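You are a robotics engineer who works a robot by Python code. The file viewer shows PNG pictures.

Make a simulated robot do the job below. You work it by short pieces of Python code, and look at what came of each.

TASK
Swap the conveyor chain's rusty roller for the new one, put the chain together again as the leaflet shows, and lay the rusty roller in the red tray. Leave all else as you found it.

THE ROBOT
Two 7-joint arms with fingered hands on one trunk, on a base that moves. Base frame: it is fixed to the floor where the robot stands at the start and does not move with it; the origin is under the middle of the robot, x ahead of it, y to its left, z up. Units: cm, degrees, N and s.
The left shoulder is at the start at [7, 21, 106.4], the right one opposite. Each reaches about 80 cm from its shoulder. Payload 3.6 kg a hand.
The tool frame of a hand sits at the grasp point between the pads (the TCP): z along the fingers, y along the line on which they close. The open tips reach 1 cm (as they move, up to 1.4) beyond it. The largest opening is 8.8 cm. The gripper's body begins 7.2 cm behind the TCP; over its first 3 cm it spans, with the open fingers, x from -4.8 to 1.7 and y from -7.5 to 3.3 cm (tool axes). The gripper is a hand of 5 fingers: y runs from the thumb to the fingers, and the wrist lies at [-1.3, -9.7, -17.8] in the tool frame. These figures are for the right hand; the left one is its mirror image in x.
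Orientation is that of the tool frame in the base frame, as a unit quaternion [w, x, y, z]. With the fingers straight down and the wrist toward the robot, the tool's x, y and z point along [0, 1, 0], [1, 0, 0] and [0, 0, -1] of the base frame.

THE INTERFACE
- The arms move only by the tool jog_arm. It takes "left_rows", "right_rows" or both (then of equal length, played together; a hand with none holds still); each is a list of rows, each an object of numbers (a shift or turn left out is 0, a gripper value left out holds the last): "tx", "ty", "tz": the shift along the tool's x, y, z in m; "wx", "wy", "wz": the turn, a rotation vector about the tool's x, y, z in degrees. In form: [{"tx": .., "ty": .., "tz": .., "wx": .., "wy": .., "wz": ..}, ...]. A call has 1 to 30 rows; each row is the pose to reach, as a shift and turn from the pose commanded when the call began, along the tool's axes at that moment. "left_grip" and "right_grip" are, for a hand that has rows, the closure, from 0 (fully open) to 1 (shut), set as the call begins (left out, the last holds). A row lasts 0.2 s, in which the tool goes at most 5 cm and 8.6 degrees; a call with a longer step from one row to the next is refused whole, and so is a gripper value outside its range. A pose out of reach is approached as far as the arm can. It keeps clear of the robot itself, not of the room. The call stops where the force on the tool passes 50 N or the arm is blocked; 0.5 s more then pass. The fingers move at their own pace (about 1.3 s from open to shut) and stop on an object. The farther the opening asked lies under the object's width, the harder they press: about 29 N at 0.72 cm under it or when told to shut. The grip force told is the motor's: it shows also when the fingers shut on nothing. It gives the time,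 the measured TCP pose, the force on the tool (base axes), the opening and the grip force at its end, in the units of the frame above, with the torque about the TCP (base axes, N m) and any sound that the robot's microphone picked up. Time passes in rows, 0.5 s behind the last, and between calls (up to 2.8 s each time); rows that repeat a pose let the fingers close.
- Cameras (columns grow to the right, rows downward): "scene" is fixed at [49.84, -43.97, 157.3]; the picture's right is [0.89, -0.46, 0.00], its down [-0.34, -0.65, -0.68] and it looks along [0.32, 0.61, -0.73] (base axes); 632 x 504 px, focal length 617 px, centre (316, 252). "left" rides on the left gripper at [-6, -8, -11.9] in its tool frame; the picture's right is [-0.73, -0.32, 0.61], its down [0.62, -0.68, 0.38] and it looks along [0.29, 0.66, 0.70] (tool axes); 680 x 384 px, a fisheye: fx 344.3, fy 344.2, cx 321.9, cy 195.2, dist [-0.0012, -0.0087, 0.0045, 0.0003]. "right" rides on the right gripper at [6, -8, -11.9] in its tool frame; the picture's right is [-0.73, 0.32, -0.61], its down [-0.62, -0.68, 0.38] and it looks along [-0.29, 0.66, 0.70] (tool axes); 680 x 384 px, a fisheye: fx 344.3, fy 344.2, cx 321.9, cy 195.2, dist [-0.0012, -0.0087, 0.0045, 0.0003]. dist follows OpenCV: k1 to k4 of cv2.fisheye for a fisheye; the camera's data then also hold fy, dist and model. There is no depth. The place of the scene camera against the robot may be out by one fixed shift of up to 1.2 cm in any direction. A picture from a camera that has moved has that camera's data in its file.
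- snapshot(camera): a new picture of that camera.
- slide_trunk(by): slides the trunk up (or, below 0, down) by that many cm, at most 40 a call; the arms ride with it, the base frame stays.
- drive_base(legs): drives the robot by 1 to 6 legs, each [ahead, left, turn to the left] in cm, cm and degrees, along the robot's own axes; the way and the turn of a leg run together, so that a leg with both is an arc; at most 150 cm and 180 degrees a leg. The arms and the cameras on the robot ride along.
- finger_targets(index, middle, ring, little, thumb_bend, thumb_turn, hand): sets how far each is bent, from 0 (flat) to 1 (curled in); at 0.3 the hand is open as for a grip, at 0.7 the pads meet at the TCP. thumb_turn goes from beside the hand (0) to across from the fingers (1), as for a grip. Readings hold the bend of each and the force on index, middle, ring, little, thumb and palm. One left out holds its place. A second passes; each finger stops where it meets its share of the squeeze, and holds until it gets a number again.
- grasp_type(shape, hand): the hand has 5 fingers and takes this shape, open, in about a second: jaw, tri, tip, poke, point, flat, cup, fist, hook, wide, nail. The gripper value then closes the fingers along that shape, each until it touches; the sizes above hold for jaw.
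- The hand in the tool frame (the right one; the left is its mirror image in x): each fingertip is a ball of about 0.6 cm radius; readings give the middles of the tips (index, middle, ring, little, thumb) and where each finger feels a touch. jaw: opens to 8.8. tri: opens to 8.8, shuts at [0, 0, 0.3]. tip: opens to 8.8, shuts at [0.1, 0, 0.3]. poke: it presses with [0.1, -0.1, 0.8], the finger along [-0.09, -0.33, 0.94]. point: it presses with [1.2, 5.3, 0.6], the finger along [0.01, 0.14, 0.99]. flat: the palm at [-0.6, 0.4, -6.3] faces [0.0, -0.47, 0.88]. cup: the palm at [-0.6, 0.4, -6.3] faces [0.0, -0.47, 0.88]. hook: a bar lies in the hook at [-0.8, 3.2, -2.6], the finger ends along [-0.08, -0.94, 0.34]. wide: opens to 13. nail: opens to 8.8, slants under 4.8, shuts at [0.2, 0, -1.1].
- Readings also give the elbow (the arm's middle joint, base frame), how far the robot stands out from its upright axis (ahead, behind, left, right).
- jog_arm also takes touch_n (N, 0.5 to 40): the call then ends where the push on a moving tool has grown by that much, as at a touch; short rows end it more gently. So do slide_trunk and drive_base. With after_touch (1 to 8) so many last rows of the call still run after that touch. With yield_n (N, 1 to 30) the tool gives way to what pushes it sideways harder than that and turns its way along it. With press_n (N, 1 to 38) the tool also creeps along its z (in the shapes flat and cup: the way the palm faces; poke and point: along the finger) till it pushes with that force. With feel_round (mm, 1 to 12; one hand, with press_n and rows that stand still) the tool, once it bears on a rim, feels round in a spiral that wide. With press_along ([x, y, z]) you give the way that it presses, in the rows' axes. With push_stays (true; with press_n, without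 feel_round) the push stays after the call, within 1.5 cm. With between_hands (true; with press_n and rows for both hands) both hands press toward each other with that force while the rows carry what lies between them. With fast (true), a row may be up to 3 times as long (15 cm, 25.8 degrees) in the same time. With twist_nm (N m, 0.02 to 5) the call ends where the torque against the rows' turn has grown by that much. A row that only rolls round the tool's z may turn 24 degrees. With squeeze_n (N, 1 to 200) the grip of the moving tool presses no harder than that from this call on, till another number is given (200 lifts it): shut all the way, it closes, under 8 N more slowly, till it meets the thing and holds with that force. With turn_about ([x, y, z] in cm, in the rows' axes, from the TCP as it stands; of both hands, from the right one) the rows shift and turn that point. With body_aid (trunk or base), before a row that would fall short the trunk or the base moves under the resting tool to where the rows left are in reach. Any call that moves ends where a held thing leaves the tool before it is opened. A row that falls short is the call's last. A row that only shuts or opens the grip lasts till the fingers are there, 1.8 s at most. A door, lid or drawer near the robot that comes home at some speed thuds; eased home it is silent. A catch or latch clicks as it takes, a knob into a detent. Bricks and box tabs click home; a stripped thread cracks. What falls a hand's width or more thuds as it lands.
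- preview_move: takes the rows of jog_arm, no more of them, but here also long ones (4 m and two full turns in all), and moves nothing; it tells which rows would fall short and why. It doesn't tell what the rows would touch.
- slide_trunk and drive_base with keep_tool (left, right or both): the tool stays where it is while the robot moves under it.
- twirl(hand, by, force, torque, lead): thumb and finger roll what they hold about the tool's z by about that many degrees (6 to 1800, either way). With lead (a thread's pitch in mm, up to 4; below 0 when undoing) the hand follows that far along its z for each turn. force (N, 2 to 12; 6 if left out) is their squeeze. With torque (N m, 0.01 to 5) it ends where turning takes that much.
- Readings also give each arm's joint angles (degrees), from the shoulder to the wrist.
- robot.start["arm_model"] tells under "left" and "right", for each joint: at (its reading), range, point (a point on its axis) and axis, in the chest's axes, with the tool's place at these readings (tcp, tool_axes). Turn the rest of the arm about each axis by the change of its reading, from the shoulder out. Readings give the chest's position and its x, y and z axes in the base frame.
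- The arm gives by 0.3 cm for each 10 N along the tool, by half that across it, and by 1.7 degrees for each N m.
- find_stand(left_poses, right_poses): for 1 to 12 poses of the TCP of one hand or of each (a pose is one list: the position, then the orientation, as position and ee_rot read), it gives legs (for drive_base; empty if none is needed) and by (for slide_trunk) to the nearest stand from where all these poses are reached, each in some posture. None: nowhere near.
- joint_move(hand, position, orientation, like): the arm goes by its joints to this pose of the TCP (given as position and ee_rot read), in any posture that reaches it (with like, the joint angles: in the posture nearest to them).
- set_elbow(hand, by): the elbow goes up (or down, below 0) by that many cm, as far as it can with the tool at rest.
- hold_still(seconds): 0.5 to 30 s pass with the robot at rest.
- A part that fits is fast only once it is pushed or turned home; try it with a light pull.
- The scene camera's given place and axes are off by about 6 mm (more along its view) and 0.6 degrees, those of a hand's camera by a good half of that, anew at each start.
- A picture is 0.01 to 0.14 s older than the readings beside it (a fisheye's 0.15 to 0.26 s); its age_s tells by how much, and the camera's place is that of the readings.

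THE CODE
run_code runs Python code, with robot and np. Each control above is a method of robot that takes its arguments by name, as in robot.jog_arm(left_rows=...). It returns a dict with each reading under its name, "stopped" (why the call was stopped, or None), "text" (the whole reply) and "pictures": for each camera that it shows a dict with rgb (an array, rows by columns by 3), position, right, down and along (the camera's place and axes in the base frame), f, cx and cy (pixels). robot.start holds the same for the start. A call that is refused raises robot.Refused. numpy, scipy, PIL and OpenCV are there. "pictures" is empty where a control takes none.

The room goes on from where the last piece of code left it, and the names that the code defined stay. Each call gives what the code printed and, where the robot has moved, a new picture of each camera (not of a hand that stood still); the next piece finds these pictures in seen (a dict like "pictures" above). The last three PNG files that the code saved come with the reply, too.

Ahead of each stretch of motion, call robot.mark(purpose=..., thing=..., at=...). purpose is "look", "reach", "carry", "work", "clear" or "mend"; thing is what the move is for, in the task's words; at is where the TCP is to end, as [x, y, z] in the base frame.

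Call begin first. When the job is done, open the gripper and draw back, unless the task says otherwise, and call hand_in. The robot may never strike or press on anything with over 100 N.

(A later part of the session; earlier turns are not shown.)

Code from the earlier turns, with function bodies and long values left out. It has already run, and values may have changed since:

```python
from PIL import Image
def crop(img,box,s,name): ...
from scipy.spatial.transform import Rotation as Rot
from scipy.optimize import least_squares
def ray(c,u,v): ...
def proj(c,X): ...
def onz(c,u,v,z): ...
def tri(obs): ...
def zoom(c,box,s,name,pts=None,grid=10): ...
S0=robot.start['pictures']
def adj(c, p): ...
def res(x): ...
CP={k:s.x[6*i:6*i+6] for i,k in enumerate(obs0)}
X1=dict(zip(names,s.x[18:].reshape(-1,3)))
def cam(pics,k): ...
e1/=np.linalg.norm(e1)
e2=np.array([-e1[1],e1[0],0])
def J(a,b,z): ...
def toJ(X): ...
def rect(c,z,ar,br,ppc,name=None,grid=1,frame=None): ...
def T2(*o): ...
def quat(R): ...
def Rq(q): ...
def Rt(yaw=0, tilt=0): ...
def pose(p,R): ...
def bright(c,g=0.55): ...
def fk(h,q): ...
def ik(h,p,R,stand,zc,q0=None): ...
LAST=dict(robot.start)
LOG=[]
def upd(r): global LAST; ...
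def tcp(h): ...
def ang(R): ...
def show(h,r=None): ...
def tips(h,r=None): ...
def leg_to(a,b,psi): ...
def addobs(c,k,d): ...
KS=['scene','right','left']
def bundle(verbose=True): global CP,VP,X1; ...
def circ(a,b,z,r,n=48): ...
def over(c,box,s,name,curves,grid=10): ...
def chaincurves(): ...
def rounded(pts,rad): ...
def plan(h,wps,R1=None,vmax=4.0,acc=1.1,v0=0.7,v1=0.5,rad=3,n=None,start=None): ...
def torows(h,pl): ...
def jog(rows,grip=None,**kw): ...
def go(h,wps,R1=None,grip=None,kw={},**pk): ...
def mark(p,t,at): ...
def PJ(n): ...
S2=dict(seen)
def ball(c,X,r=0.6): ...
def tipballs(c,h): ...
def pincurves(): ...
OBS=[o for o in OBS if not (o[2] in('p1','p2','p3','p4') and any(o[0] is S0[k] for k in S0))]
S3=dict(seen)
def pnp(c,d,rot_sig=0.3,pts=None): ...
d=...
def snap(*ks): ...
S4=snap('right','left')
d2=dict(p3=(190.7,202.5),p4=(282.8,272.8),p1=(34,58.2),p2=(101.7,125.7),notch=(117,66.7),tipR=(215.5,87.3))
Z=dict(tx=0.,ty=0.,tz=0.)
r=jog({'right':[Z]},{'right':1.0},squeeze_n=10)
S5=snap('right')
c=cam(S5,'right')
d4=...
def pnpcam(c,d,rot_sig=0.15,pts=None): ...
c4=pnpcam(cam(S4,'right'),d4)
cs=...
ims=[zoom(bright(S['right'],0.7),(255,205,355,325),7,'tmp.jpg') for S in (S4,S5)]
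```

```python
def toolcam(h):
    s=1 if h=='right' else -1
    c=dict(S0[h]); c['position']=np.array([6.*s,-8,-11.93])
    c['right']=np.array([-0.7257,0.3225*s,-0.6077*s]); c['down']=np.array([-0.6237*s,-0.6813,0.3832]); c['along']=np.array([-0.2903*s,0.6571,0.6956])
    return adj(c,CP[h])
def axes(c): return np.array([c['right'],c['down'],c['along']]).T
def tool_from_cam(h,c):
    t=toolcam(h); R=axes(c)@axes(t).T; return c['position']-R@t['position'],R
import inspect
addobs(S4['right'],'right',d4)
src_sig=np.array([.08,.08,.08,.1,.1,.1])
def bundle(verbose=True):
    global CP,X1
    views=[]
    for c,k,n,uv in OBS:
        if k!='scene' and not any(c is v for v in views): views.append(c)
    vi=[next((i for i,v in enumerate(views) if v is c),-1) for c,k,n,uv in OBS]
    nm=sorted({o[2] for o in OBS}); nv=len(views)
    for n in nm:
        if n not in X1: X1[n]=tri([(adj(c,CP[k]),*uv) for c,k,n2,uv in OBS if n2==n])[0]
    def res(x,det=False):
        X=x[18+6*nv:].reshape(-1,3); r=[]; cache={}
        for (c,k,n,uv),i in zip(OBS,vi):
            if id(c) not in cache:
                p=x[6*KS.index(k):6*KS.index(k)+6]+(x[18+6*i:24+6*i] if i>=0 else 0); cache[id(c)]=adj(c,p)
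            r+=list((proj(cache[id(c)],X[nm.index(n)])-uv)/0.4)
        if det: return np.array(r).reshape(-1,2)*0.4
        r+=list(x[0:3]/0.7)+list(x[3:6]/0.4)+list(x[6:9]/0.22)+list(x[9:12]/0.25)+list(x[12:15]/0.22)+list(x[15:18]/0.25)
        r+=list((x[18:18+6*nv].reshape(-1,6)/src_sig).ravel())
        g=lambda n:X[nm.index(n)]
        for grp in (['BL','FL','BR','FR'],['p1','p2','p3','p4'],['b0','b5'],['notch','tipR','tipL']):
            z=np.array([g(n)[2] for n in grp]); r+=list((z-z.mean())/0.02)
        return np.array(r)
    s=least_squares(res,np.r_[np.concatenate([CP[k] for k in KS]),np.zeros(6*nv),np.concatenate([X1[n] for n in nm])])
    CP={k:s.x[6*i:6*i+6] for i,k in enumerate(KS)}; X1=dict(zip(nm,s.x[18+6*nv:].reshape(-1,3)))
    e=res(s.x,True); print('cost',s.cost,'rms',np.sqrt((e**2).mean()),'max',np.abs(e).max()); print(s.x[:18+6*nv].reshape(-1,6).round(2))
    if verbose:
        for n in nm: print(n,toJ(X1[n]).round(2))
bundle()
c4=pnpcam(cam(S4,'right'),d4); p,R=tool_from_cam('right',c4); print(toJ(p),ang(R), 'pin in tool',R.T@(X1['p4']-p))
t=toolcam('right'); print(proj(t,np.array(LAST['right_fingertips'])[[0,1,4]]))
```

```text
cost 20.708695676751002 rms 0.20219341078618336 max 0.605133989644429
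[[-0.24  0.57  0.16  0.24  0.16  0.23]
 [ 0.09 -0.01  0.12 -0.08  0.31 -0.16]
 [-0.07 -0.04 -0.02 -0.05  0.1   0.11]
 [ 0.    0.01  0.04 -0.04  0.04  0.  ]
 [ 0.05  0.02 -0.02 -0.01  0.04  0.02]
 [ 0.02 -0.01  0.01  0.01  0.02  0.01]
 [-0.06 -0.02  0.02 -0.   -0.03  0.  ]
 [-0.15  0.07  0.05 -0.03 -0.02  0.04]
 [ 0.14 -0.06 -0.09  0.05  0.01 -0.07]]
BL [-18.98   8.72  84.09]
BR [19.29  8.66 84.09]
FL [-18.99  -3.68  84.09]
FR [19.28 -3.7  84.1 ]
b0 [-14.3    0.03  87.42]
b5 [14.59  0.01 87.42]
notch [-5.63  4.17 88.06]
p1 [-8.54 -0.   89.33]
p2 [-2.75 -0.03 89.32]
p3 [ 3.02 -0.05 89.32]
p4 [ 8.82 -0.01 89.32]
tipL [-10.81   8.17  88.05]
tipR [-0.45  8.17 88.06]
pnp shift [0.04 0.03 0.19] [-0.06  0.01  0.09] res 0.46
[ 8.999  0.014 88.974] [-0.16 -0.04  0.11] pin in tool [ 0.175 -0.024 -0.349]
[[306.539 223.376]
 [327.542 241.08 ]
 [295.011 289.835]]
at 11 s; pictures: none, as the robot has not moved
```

```python
CMD={'right':(J(9.03,0.04,88.94),Rt()@Rot.from_rotvec([0,0,0]).as_matrix()),'left':(J(-19.89,2.07,103.62),Rt())}
def tcp(h): return CMD[h]
def meas(h): return np.array(LAST[h+'_position'],float), Rq(LAST[h+'_ee_rot'])
def jog(rows,grip=None,**kw):
    a={h+'_rows':r for h,r in rows.items()}
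    for h,g in (grip or {}).items():
        if g is not None: a[h+'_grip']=float(g)
    r=upd(robot.jog_arm(**a,**kw))
    for h,rw in rows.items():
        p0,R0=CMD[h]; l=rw[-1]
        p=p0+R0@np.array([l.get(k,0) for k in('tx','ty','tz')])*100; R=R0@Rot.from_rotvec([l.get(k,0) for k in('wx','wy','wz')],degrees=True).as_matrix()
        pm,Rm=meas(h)
        if r['stopped'] or 'press_n' in kw or 'yield_n' in kw or np.linalg.norm(pm-p)>0.7:
            CMD[h]=(pm,R if np.degrees(Rot.from_matrix(R.T@Rm).magnitude())<1.5 else Rm)
        else: CMD[h]=(p,R)
        show(h); print('    cmd',toJ(CMD[h][0]).round(2))
    extra=[l for l in r['text'].split('\n') if 'touch' in l or not any(l.startswith(x) for x in ('time','left_','right_','trunk travel','robot x','stands out','chest ','left joints','right joints'))]
    if extra: print('   ',extra)
    return r
def line(h,pts,grip=None,R=None,**kw):
    R=CMD[h][1] if R is None else R
    return jog({h:torows(h,[(p,R) for p in pts])},{h:grip},**kw)
mark('mend','brass collar',J(8.84,0,89.18))
r=line('right',[J(9.03,0.04,88.94),J(8.84,0,89.18)],grip=0.68)
r=jog({'right':[Z]},{'right':1.0},squeeze_n=10)
print(LAST['right_fingertips'])
S5=snap('right'); c=cam(S5,'right')
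over(bright(c,0.7),(240,180,380,340),7,'a.png',[]);
```

```text
right t 12.7 J [ 8.83  0.06 89.05] rot [-0.19 -0.13  0.06] F [ 0.2 -0.8  0.8] w 2.82 g 0.1 ff [0.1, 0.1, 0.0, 0.0, 0.0, 0.0] stop None
    cmd [ 8.84 -0.   89.18]
right t 14.2 J [ 8.85  0.11 89.03] rot [-0.09 -0.07  0.22] F [0.4 1.1 0.2] w 1.72 g 10.3 ff [4.1, 4.5, 0.1, 0.0, 7.5, 0.0] stop None
    cmd [ 8.84 -0.   89.18]
    ['right_touch: [[0.66, 1.02, 0.23], [-0.67, 1.0, 0.3], -, -, [0.06, -0.97, 0.26]]']
[[0.66, 1.21, 0.29], [-0.7, 1.19, 0.23], [-2.04, -0.62, -5.07], [-2.96, -0.63, -5.6], [-0.1, -1.44, 0.18]]
at 14 s; pictures: scene, a.png
```

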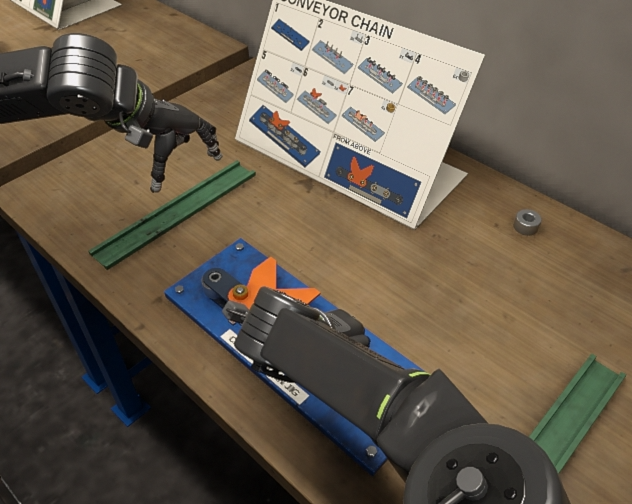

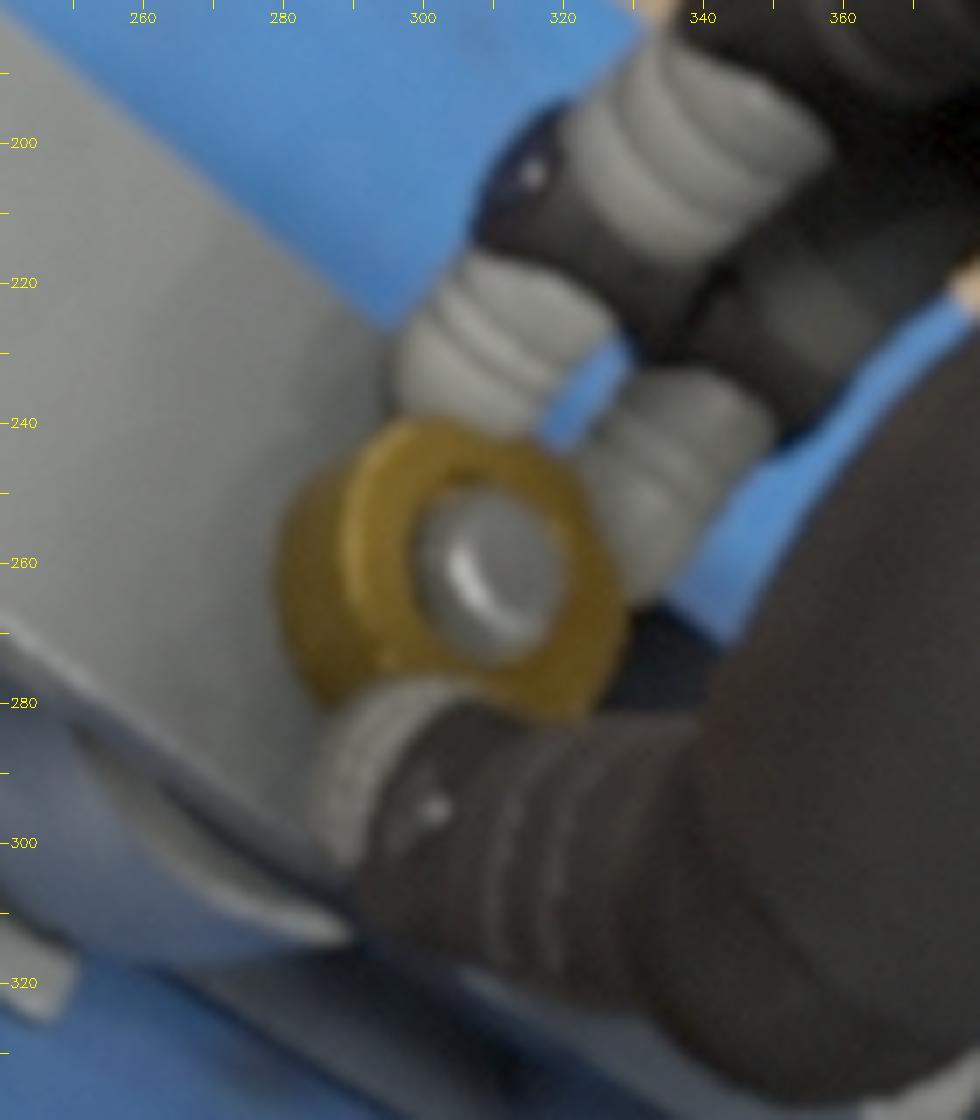

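```python
GR={}
GR['c4']=CMD['right'][0].copy()
mark('carry','brass collar',J(8.84,0,91.4))
r=line('right',[J(8.84,0,89.18+d) for d in (0.25,0.6,1.0,1.5,2.0)],touch_n=6)
print(LAST['right_fingertips'])
S6=snap('right'); c=cam(S6,'right')
over(bright(c,0.7),(220,180,380,340),7,'a.png',[]);
```

```text
right t 15.7 J [ 8.83 -0.15 90.27] rot [-0.09 -0.07 -0.03] F [-0.3 -0.8  0.4] w 0.81 g 9.5 ff [0.0, 0.0, 0.0, 0.0, 0.1, 0.0] stop stopped in row 5 (right hand): the held thing left the tool; the commanded pose is now the measured one
    cmd [ 8.83 -0.15 90.27]
    ['stopped in row 5 (right hand): the held thing left the tool; the commanded pose is now the measured one']
[[0.74, 0.59, 0.18], [-0.75, 0.36, 0.09], [-2.1, -0.39, -5.43], [-3.16, -0.45, -5.89], [0.14, -0.24, -0.09]]
at 16 s; pictures: scene, right, a.png
```

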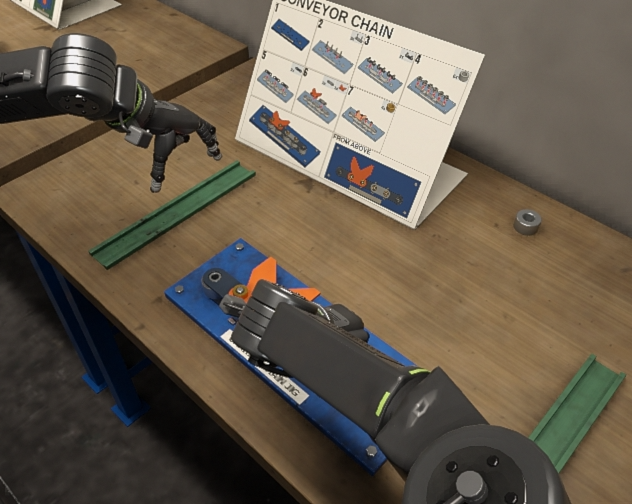

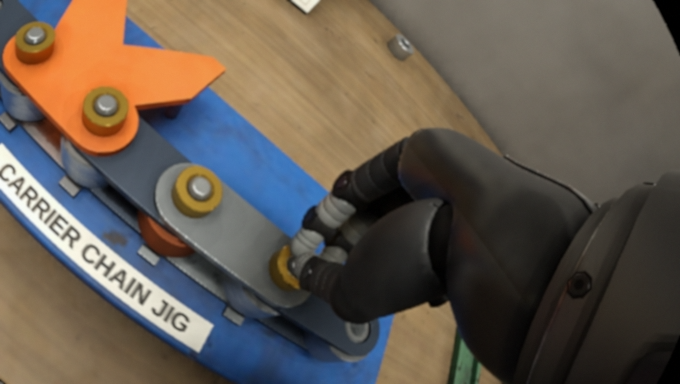

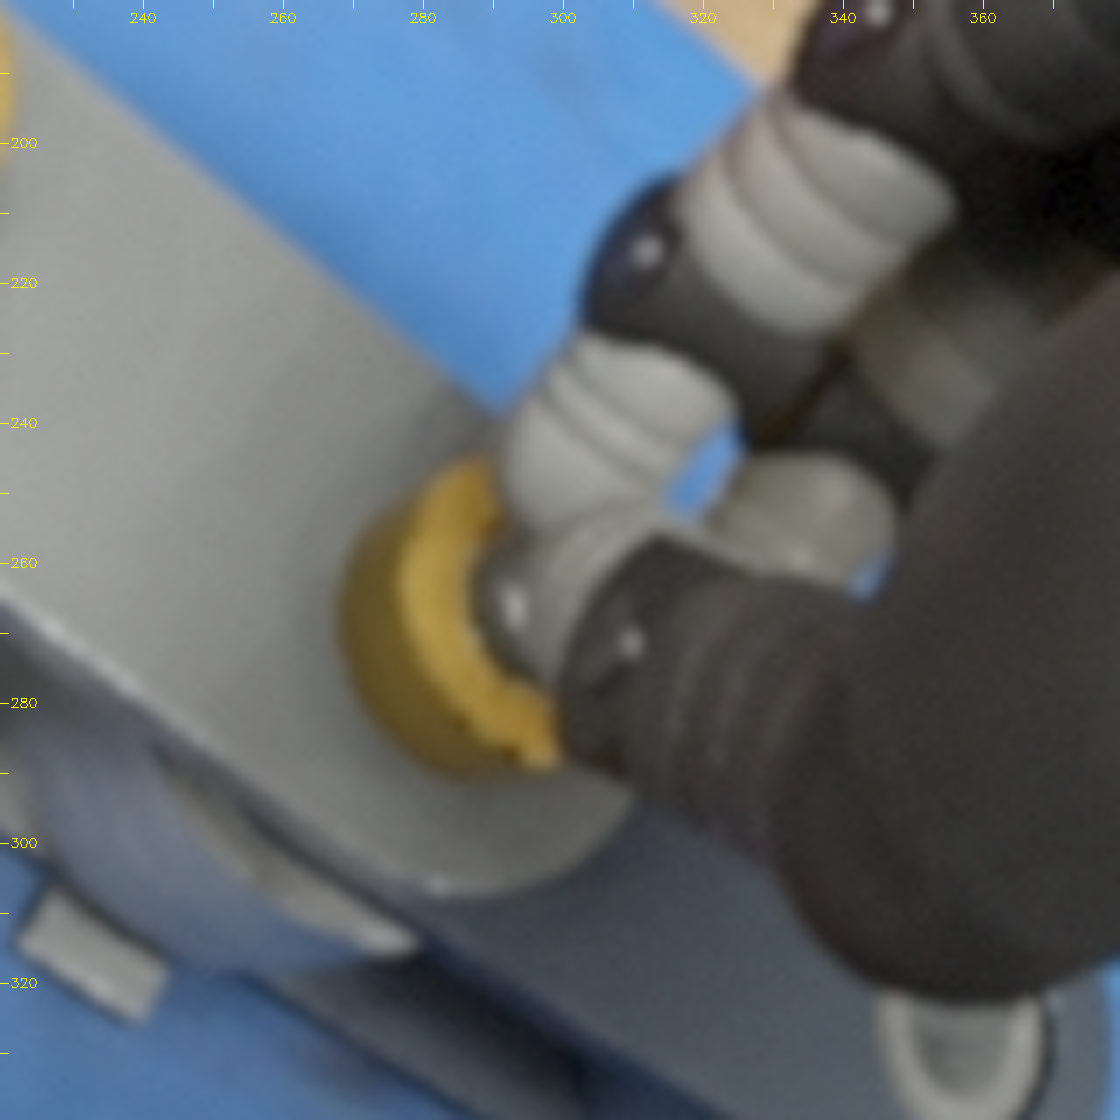

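```python
def avg(k,n=8):
    ps=[robot.snapshot(camera=k)['pictures'][k] for _ in range(n)]
    c=dict(ps[0]); c['rgb']=np.mean([p['rgb'] for p in ps],0); return c
cl=avg('left'); cs_=avg('scene')
zoom(cl,(215,0,345,110),10,'a.png',grid=0)
zoom(cs_,(290,55,480,150),7,'b.png',grid=0)
print(LOG[-1]['text'])
```

```text
time: 15.7
left_position: [64.41, 22.32, 103.56]
left_ee_rot: [-0.001, 0.581, 0.814, -0.002]
left_contact_force: [0.6, 0.1, 0.1]
left_moment: [0.02, 0.04, 0.01]
left_gripper_width: 8.6
left_grasp_force: 0.2
left_shape: tri
left_bend: [0.31, 0.3, 0.95, 0.95, 0.3, 0.97]
left_finger forces: [0.0, 0.1, 0.1, 0.0, 0.0, 0.1]
left_fingertips: [[-0.7, 4.93, 0.26], [0.75, 5.02, 0.33], [2.08, -0.59, -4.59], [3.07, -0.68, -5.07], [-0.01, -5.0, 0.05]]
left_joint angles: [115.2, 60.8, -91.8, 112.9, 79.9, -81.1, 53.0]
left_elbow: [29.93, 34.24, 113.93]
right_position: [71.66, -5.6, 90.27]
right_ee_rot: [0.0, 0.581, 0.814, -0.001]
right_contact_force: [-0.8, 0.0, 0.4]
right_moment: [0.02, 0.01, -0.01]
right_gripper_width: 0.81
right_grasp_force: 9.5
right_shape: tri
right_bend: [0.71, 0.71, 1.0, 1.0, 0.65, 1.0]
right_finger forces: [0.0, 0.0, 0.0, 0.0, 0.1, 0.0]
right_fingertips: [[0.74, 0.59, 0.18], [-0.75, 0.36, 0.09], [-2.1, -0.39, -5.43], [-3.16, -0.45, -5.89], [0.14, -0.24, -0.09]]
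right_joint angles: [117.3, 27.3, -116.2, 118.5, -113.7, 68.1, -82.2]
right_elbow: [65.25, -37.42, 118.19]
right joints allow a turn about the tool's z of: [90.0, -60.0]
trunk travel left (down, up): [-60.0, 34.0]
robot x, y, heading: [23.85, -17.36, 18.9]
stands out: [57.9, 26.7, 53.1, 39.6]
chest position: [23.83, -16.87, 106.34]
chest axes: [[0.9456, 0.3254, -0.003], [-0.3254, 0.9456, -0.0007], [0.0026, 0.0016, 1.0]]
stopped in row 5 (right hand): the held thing left the tool; the commanded pose is now the measured one
at 16 s; pictures: a.png, b.png
```

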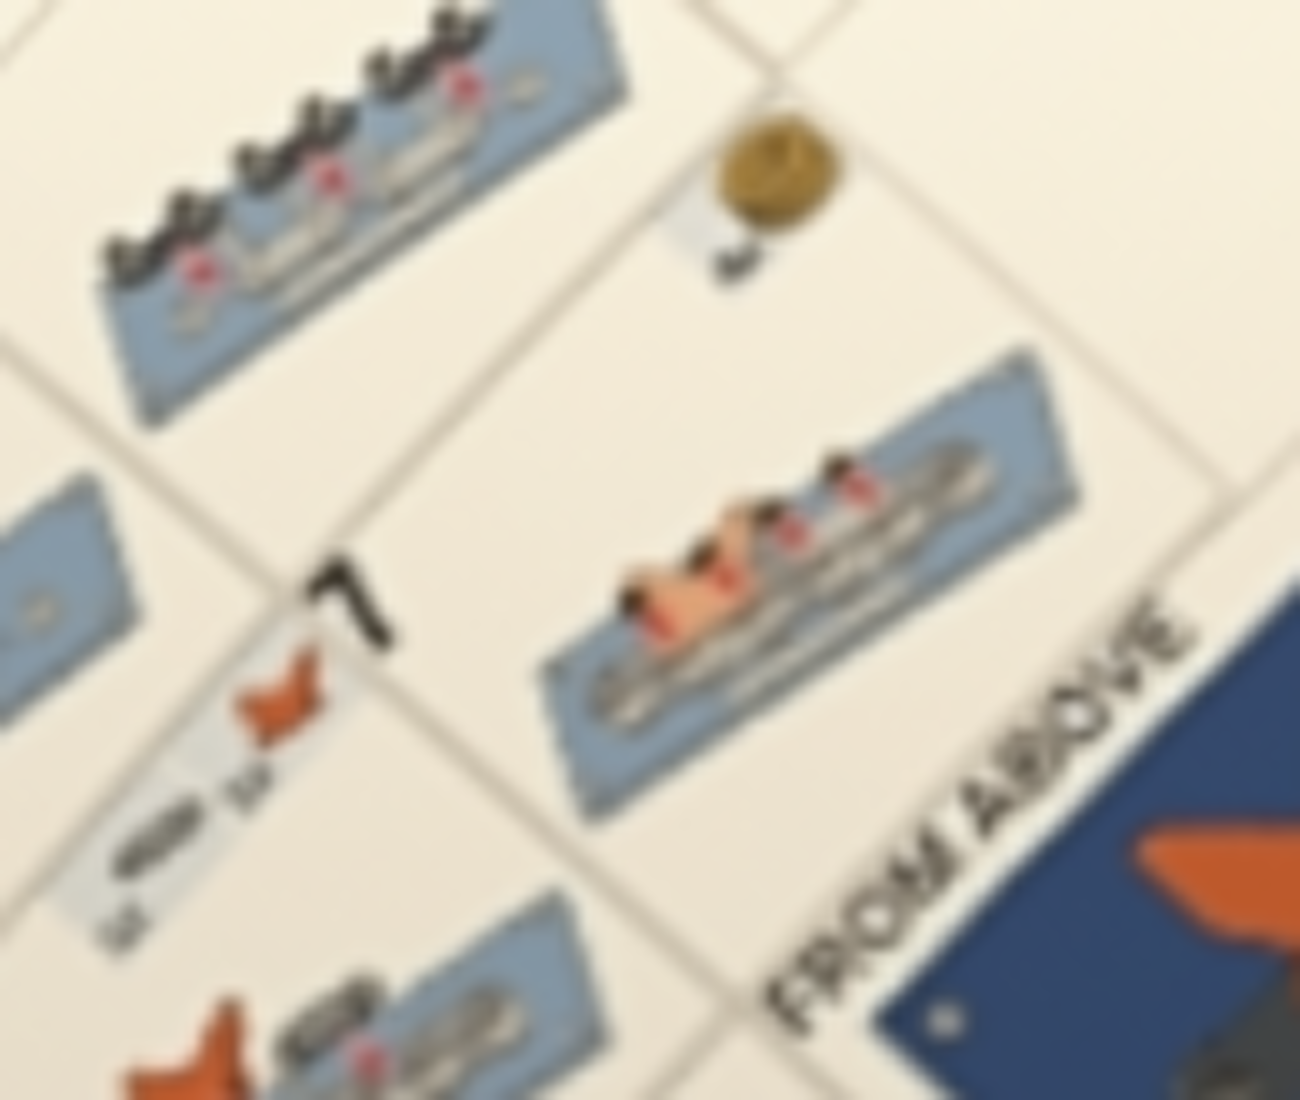

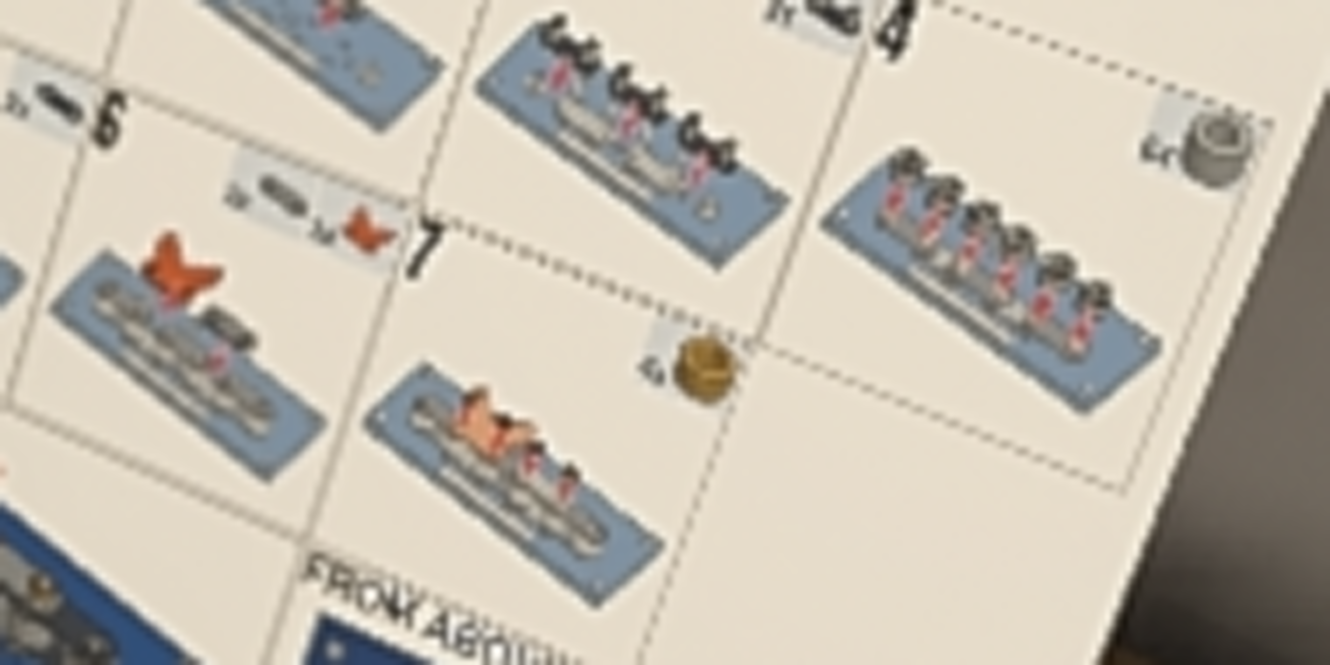

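```python
mark('mend','brass collar',J(8.84,0,88.6))
CMD['right']=(J(8.84,-0.03,90.35),Rt())
r=line('right',[J(8.84,-0.03,90.9),J(8.84,0,91.2)],grip=0.55)
r=upd(robot.grasp_type(shape='nail',hand='right')); print(LAST['right_fingertips'],LAST['right_gripper_width'])
r=line('right',[J(8.84,0,z) for z in (91.15,91.1,91.0,90.9,90.8)],grip=0.655)
print(LAST['right_fingertips'],LAST['right_bend'])
r=upd(robot.hold_still(seconds=0.5))
S7=snap('right','left'); c=cam(S7,'right')
over(bright(c,0.7),(220,160,400,340),7,'a.png',tipballs(c,'right')+pincurves());
```

```text
right t 17.1 J [ 8.94 -0.13 91.11] rot [-0.19 -0.13  0.13] F [ 0.1 -0.6 -0.8] w 3.82 g 0.0 ff [0.1, 0.0, 0.0, 0.0, 0.1, 0.0] stop None
    cmd [ 8.84 -0.   91.2 ]
[[0.24, 4.97, 0.17], [-0.89, -0.23, -3.56], [-2.07, -0.55, -4.66], [-3.03, -0.66, -5.19], [-0.02, -4.96, 0.09]] 7.82
right t 20.7 J [ 8.98 -0.17 90.67] rot [-0.19 -0.13  0.13] F [-0.6  0.5  0.4] w 3.06 g 0.0 ff [0.1, 0.0, 0.0, 0.0, 0.0, 0.0] stop None
    cmd [ 8.84 -0.   90.8 ]
[[0.04, 2.03, -1.1], [-0.63, -0.32, -4.07], [-2.07, -0.55, -4.66], [-3.03, -0.66, -5.19], [0.06, -2.16, -1.19]] [0.66, 0.93, 0.95, 0.96, 0.47, 1.0]
at 21 s; pictures: scene, right, a.png
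```

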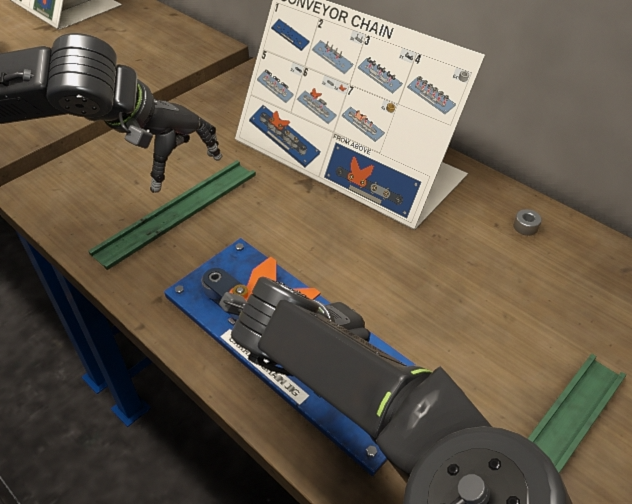

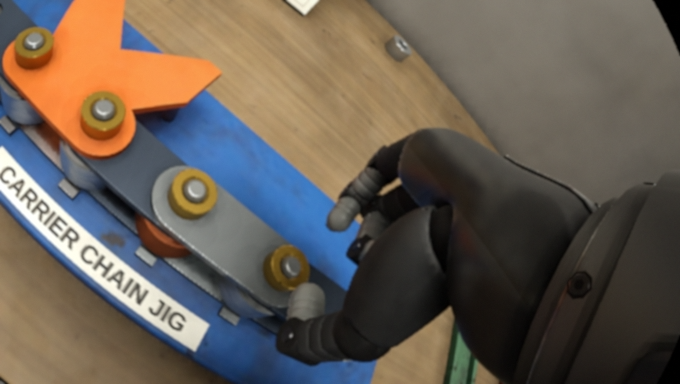

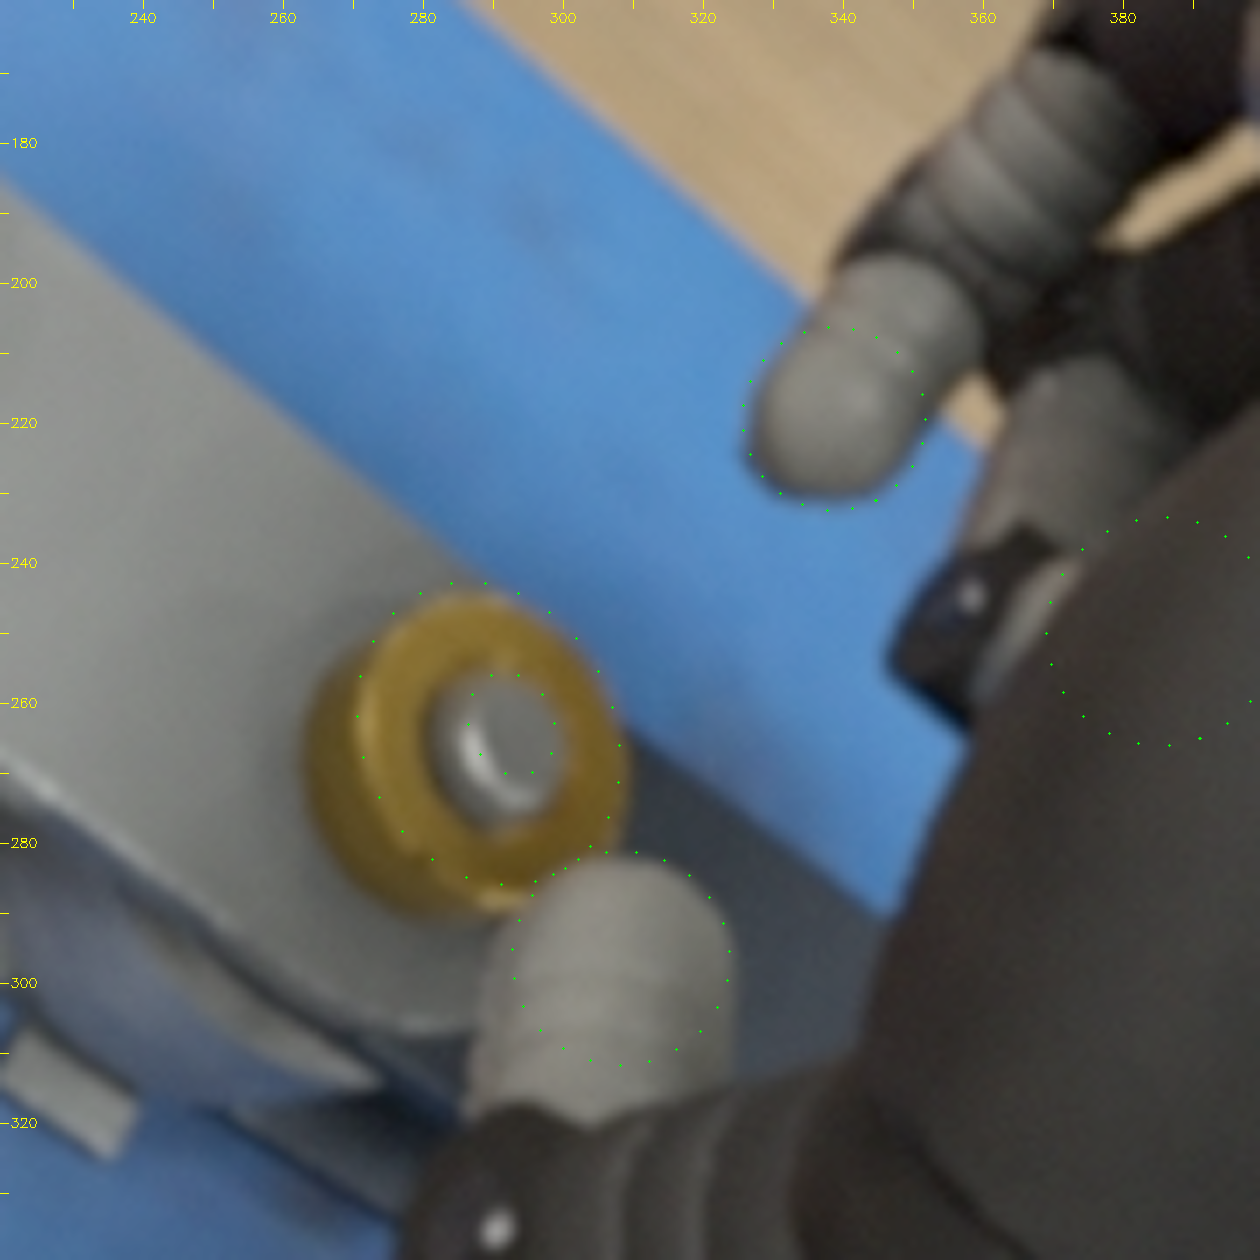

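```python
def vcam(h,S=None,pose=None):
    t=toolcam(h); p,R=CMD[h] if pose is None else pose; c=dict(t)
    if S is not None: c['rgb']=S[h]['rgb']
    c['position']=p+R@t['position']
    for k in('right','down','along'): c[k]=R@t[k]
    return c
c=vcam('right',S7); q=toJ(onz(c,293.8,264.5,89.32)); print(q)
off=q[:2]-PJ('p4')[:2]; print(off)
a,b=q[0]+0.05,q[1]+0.03   # tool x points to -a; the tips' middle lies at x +0.05, y -0.05
r=line('right',[J(a,b,z) for z in (90.1,89.4,88.8,88.3,88.0,87.8,87.6,87.45,87.3,87.15)],grip=0.70,touch_n=2.5)
print(LAST['right_fingertips'],tips('right')[[0,4]])
S8=snap('right','left'); c=cam(S8,'right')
over(bright(c,0.7),(240,160,400,340),7,'a.png',tipballs(c,'right')+pincurves());
```

```text
[ 8.85   0.134 89.32 ]
[0.027 0.142]
right t 23.8 J [ 8.86  0.05 87.47] rot [0.   0.   0.13] F [0.2 0.3 1.3] w 2.72 g 0.1 ff [1.6, 0.0, 0.1, 0.0, 0.1, 0.0] stop stopped in row 9 (right hand): the force on the tool changed by as much as was asked; the commanded pose now lies on the row's line, as far along as the tool got
    cmd [ 8.86  0.05 87.47]
    ['right_touch: [[0.48, 1.68, -0.39], -, -, -, -]', "stopped in row 9 (right hand): the force on the tool changed by as much as was asked; the commanded pose now lies on the row's line, as far along as the tool got"]
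[[0.12, 1.89, -1.04], [-0.63, -0.32, -4.07], [-2.07, -0.55, -4.66], [-3.03, -0.66, -5.19], [0.13, -2.06, -1.25]] [[ 8.735  1.943 88.51 ]
 [ 8.734 -2.007 88.72 ]]
at 24 s; pictures: scene, right, a.png
```

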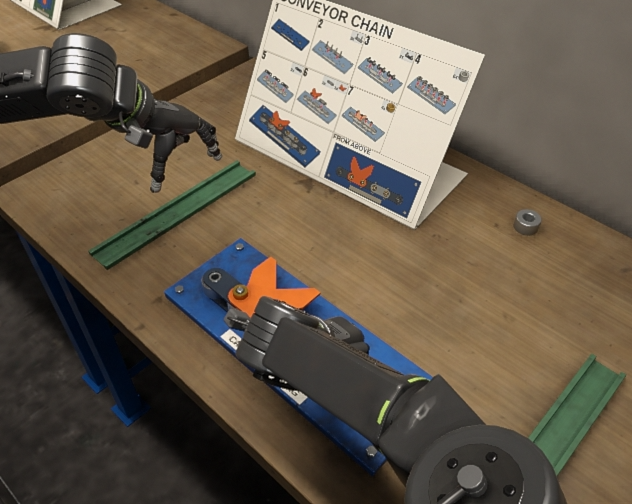

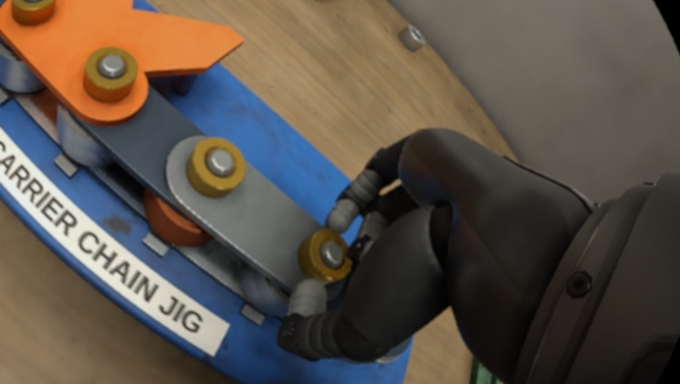

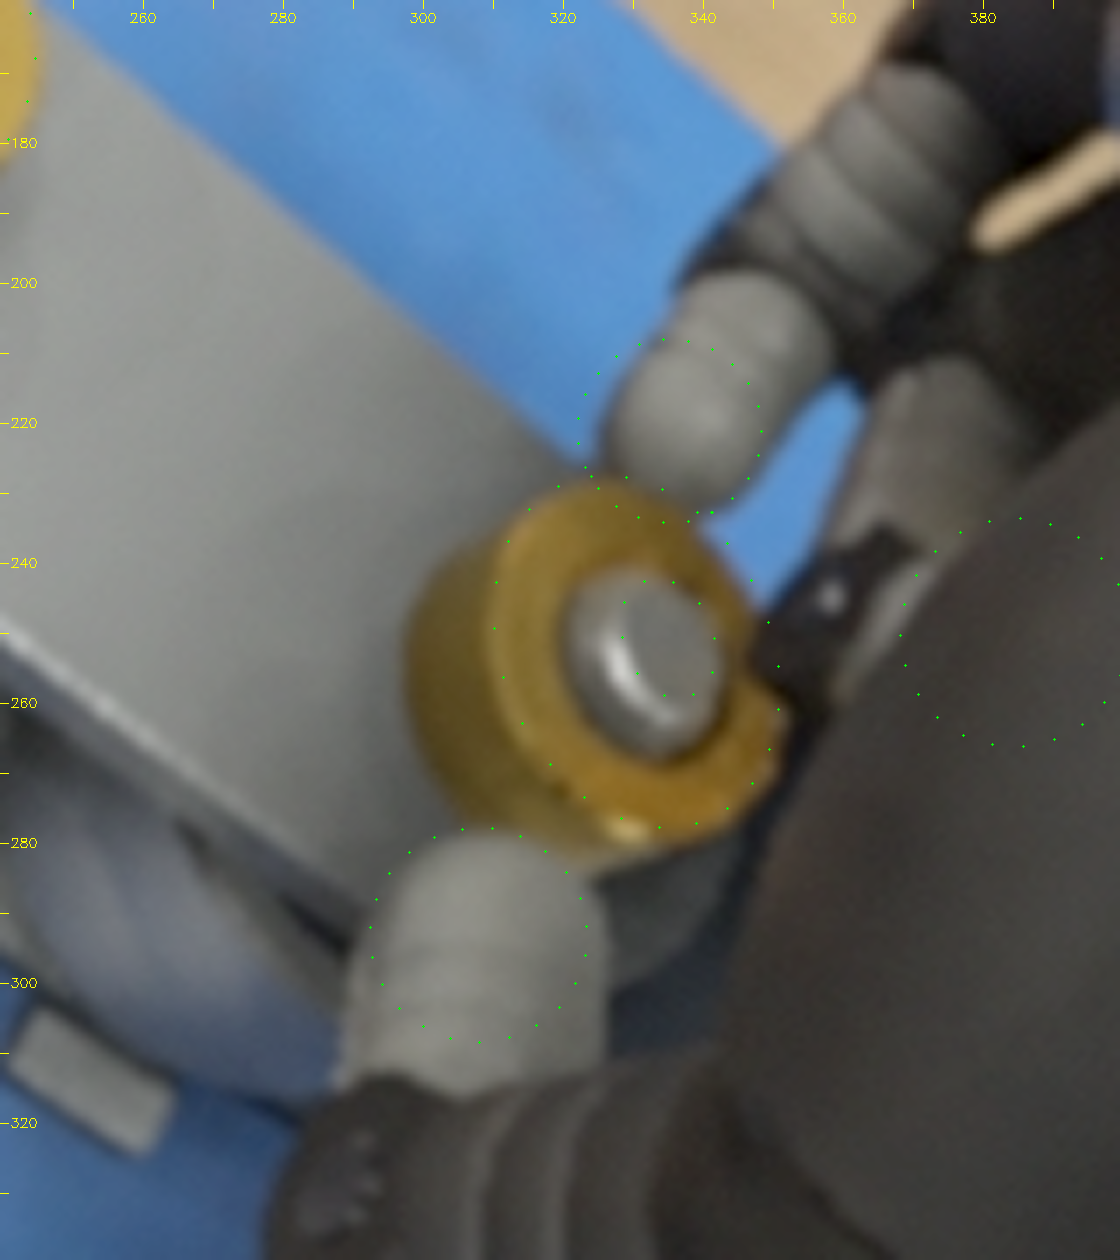

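```python
CMD['right']=(J(8.87,0.1,87.5),Rt())
r=jog({'right':[Z]},{'right':1.0},squeeze_n=8)
print(LAST['right_fingertips'],tips('right')[[0,4]])
S9=snap('right'); c=cam(S9,'right')
over(bright(c,0.7),(240,160,400,340),7,'a.png',[]);
```

```text
right t 24.9 J [ 8.82  0.06 87.42] rot [-0.19 -0.13  0.13] F [ 0.3  0.2 -0.4] w 1.94 g 3.3 ff [4.9, 0.1, 0.0, 0.1, 3.4, 0.1] stop None
    cmd [ 8.87  0.1  87.5 ]
    ['right_touch: [[0.09, 1.12, -0.85], -, -, -, [0.11, -1.16, -1.2]]']
[[0.2, 1.4, -1.17], [-0.7, -0.26, -4.23], [-1.95, -0.61, -4.9], [-2.96, -0.64, -5.42], [0.3, -1.59, -1.2]] [[ 8.613  1.46  88.585]
 [ 8.519 -1.53  88.624]]
at 25 s; pictures: scene, right, a.png
```

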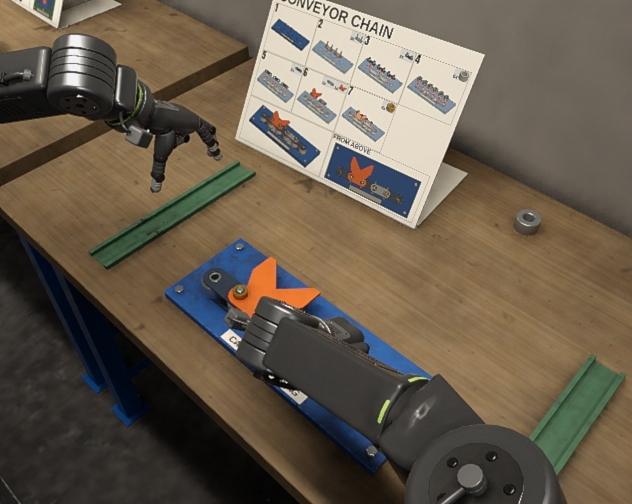

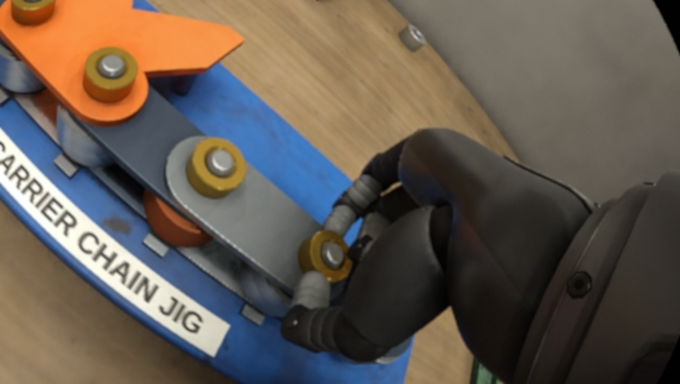

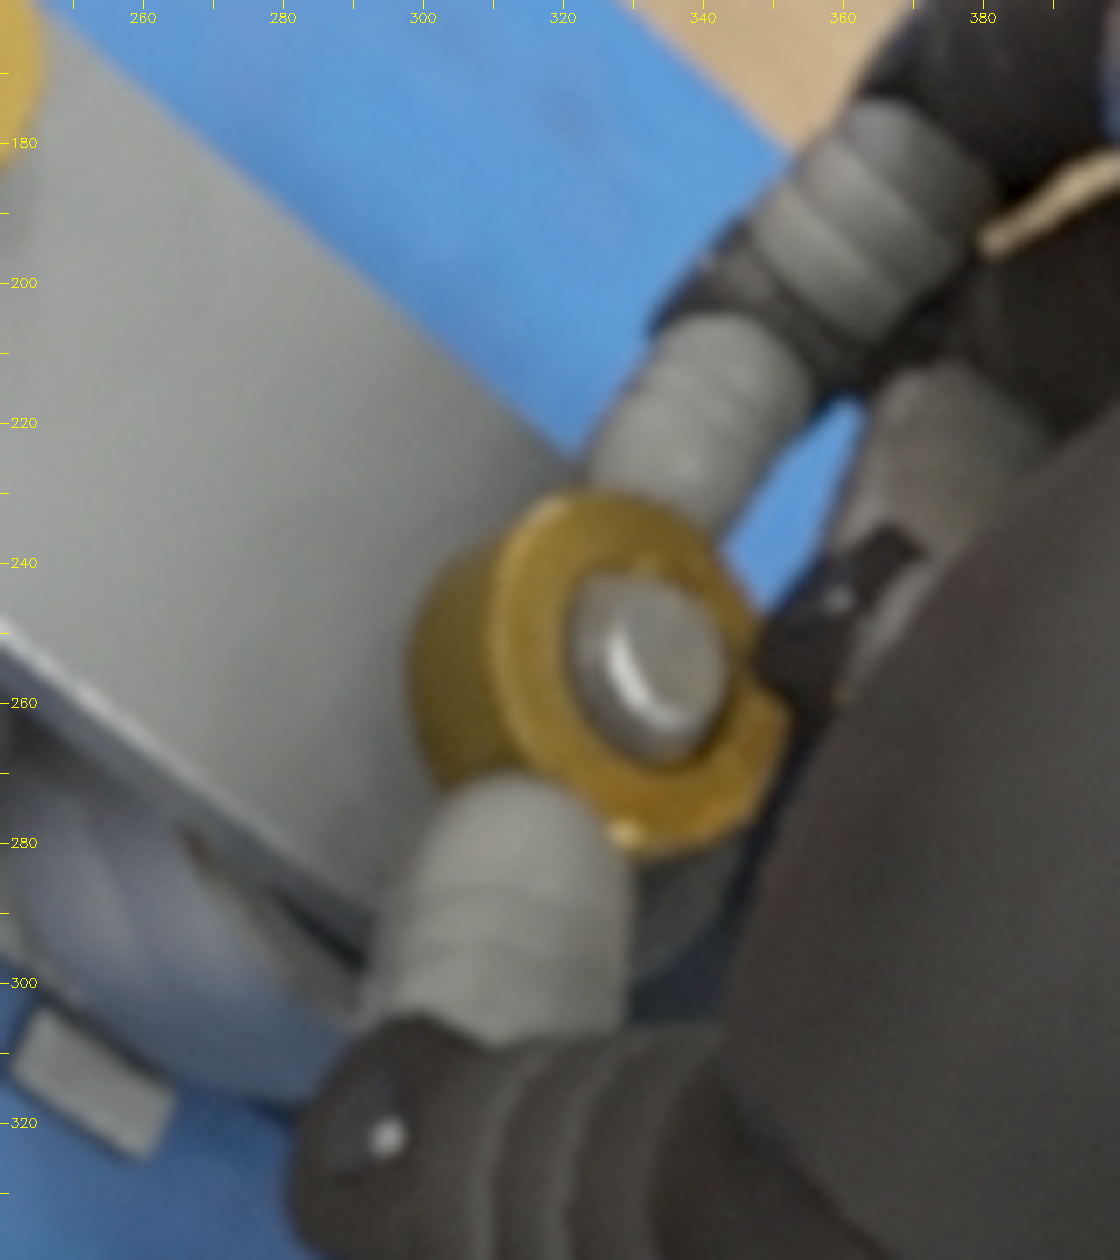

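```python
GR['c4']=CMD['right'][0].copy()
mark('carry','brass collar',J(8.87,0.1,89.7))
r=line('right',[J(8.87,0.1,87.5+d) for d in (0.2,0.5,0.9,1.5,2.2)],touch_n=5)
print(LAST['right_fingertips'])
S10=snap('right'); c=cam(S10,'right')
over(bright(c,0.7),(240,160,400,340),7,'a.png',[]);
```

```text
right t 26.5 J [ 8.88  0.04 89.04] rot [-0.19 -0.13  0.13] F [-0.7  0.1 -0.6] w 0.82 g 5.6 ff [0.0, 0.0, 0.0, 0.0, 0.0, 0.1] stop stopped in row 5 (right hand): the held thing left the tool; the commanded pose is now the measured one
    cmd [ 8.88  0.04 89.04]
    ['stopped in row 5 (right hand): the held thing left the tool; the commanded pose is now the measured one']
[[0.27, 0.74, -1.19], [-0.67, -0.25, -4.84], [-2.09, -0.37, -5.43], [-3.07, -0.54, -5.92], [0.18, -1.04, -1.32]]
at 27 s; pictures: scene, right, a.png
```

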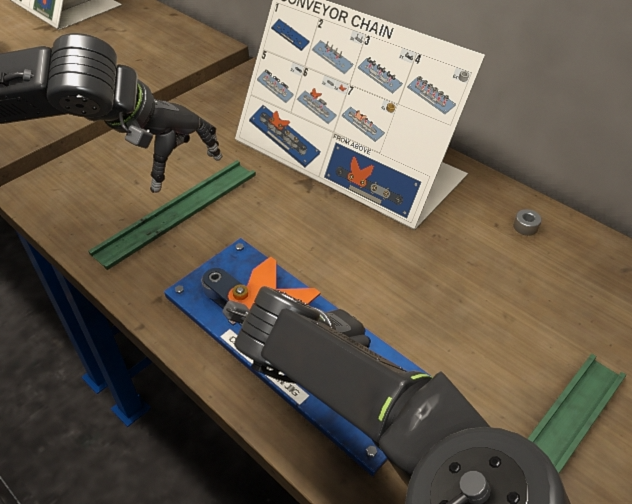

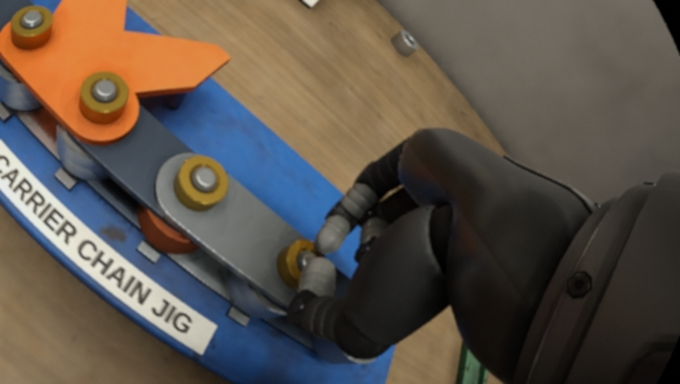

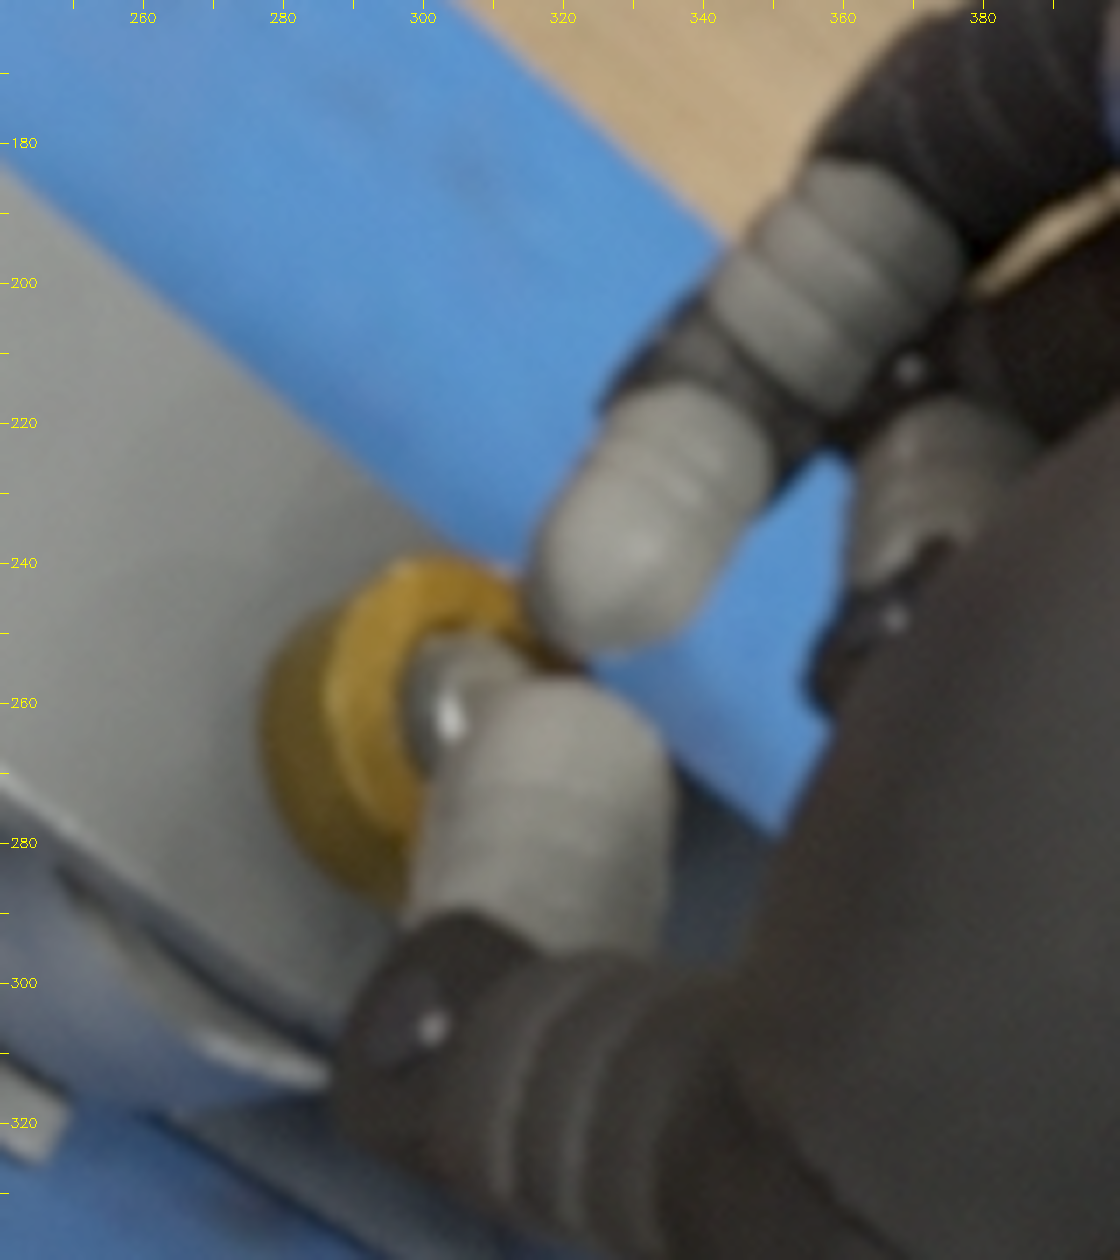

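```python
t=toolcam('right')
for zz in (-1.66,-1.8): print(onz(t,334.5,252.5,zz))
mark('mend','brass collar',J(9.0,0.08,87.45))
CMD['right']=(J(8.87,0.06,89.05),Rt())
r=line('right',[J(8.9,0.06,z) for z in (89.05,89.05,88.9)]+[J(9.0,0.08,z) for z in (88.4,88.0,87.7,87.5,87.35,87.2)],grip=0.69,touch_n=2.5)
r=jog({'right':[Z]*5},{'right':1.0},squeeze_n=20)
print(LAST['right_fingertips'],tips('right')[[0,4]])
S11=snap('right'); c=cam(S11,'right')
over(bright(c,0.7),(240,160,400,340),7,'a.png',[]);
```

```text
[-0.051 -0.133 -1.66 ]
[ 0.03  -0.239 -1.8  ]
right t 29.5 J [ 8.96  0.17 87.47] rot [-0.19 -0.13  0.13] F [-0.   0.5 -0.7] w 2.72 g 0.0 ff [0.0, 0.0, 0.0, 0.1, 0.0, 0.1] stop stopped in row 9 (right hand): the force on the tool changed by as much as was asked; the commanded pose now lies on the row's line, as far along as the tool got
    cmd [ 8.96  0.17 87.47]
    ["stopped in row 9 (right hand): the force on the tool changed by as much as was asked; the commanded pose now lies on the row's line, as far along as the tool got"]
right t 31.6 J [ 9.21  0.06 87.45] rot [-0.16  0.03  0.13] F [3.6 0.4 1.1] w 1.04 g 20.5 ff [17.6, 0.1, 0.1, 0.0, 15.7, 0.1] stop None
    cmd [ 8.96  0.17 87.47]
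    ['right_touch: [[0.32, 0.93, -1.16], -, -, -, [0.02, -0.92, -1.26]]', 'heard: pop']
[[0.35, 0.96, -1.14], [-0.7, -0.15, -4.9], [-2.08, -0.48, -5.45], [-3.01, -0.48, -5.9], [0.06, -1.0, -1.33]] [[ 8.859  1.022 88.587]
 [ 9.154 -0.937 88.783]]
at 32 s; pictures: scene, right, a.png
```

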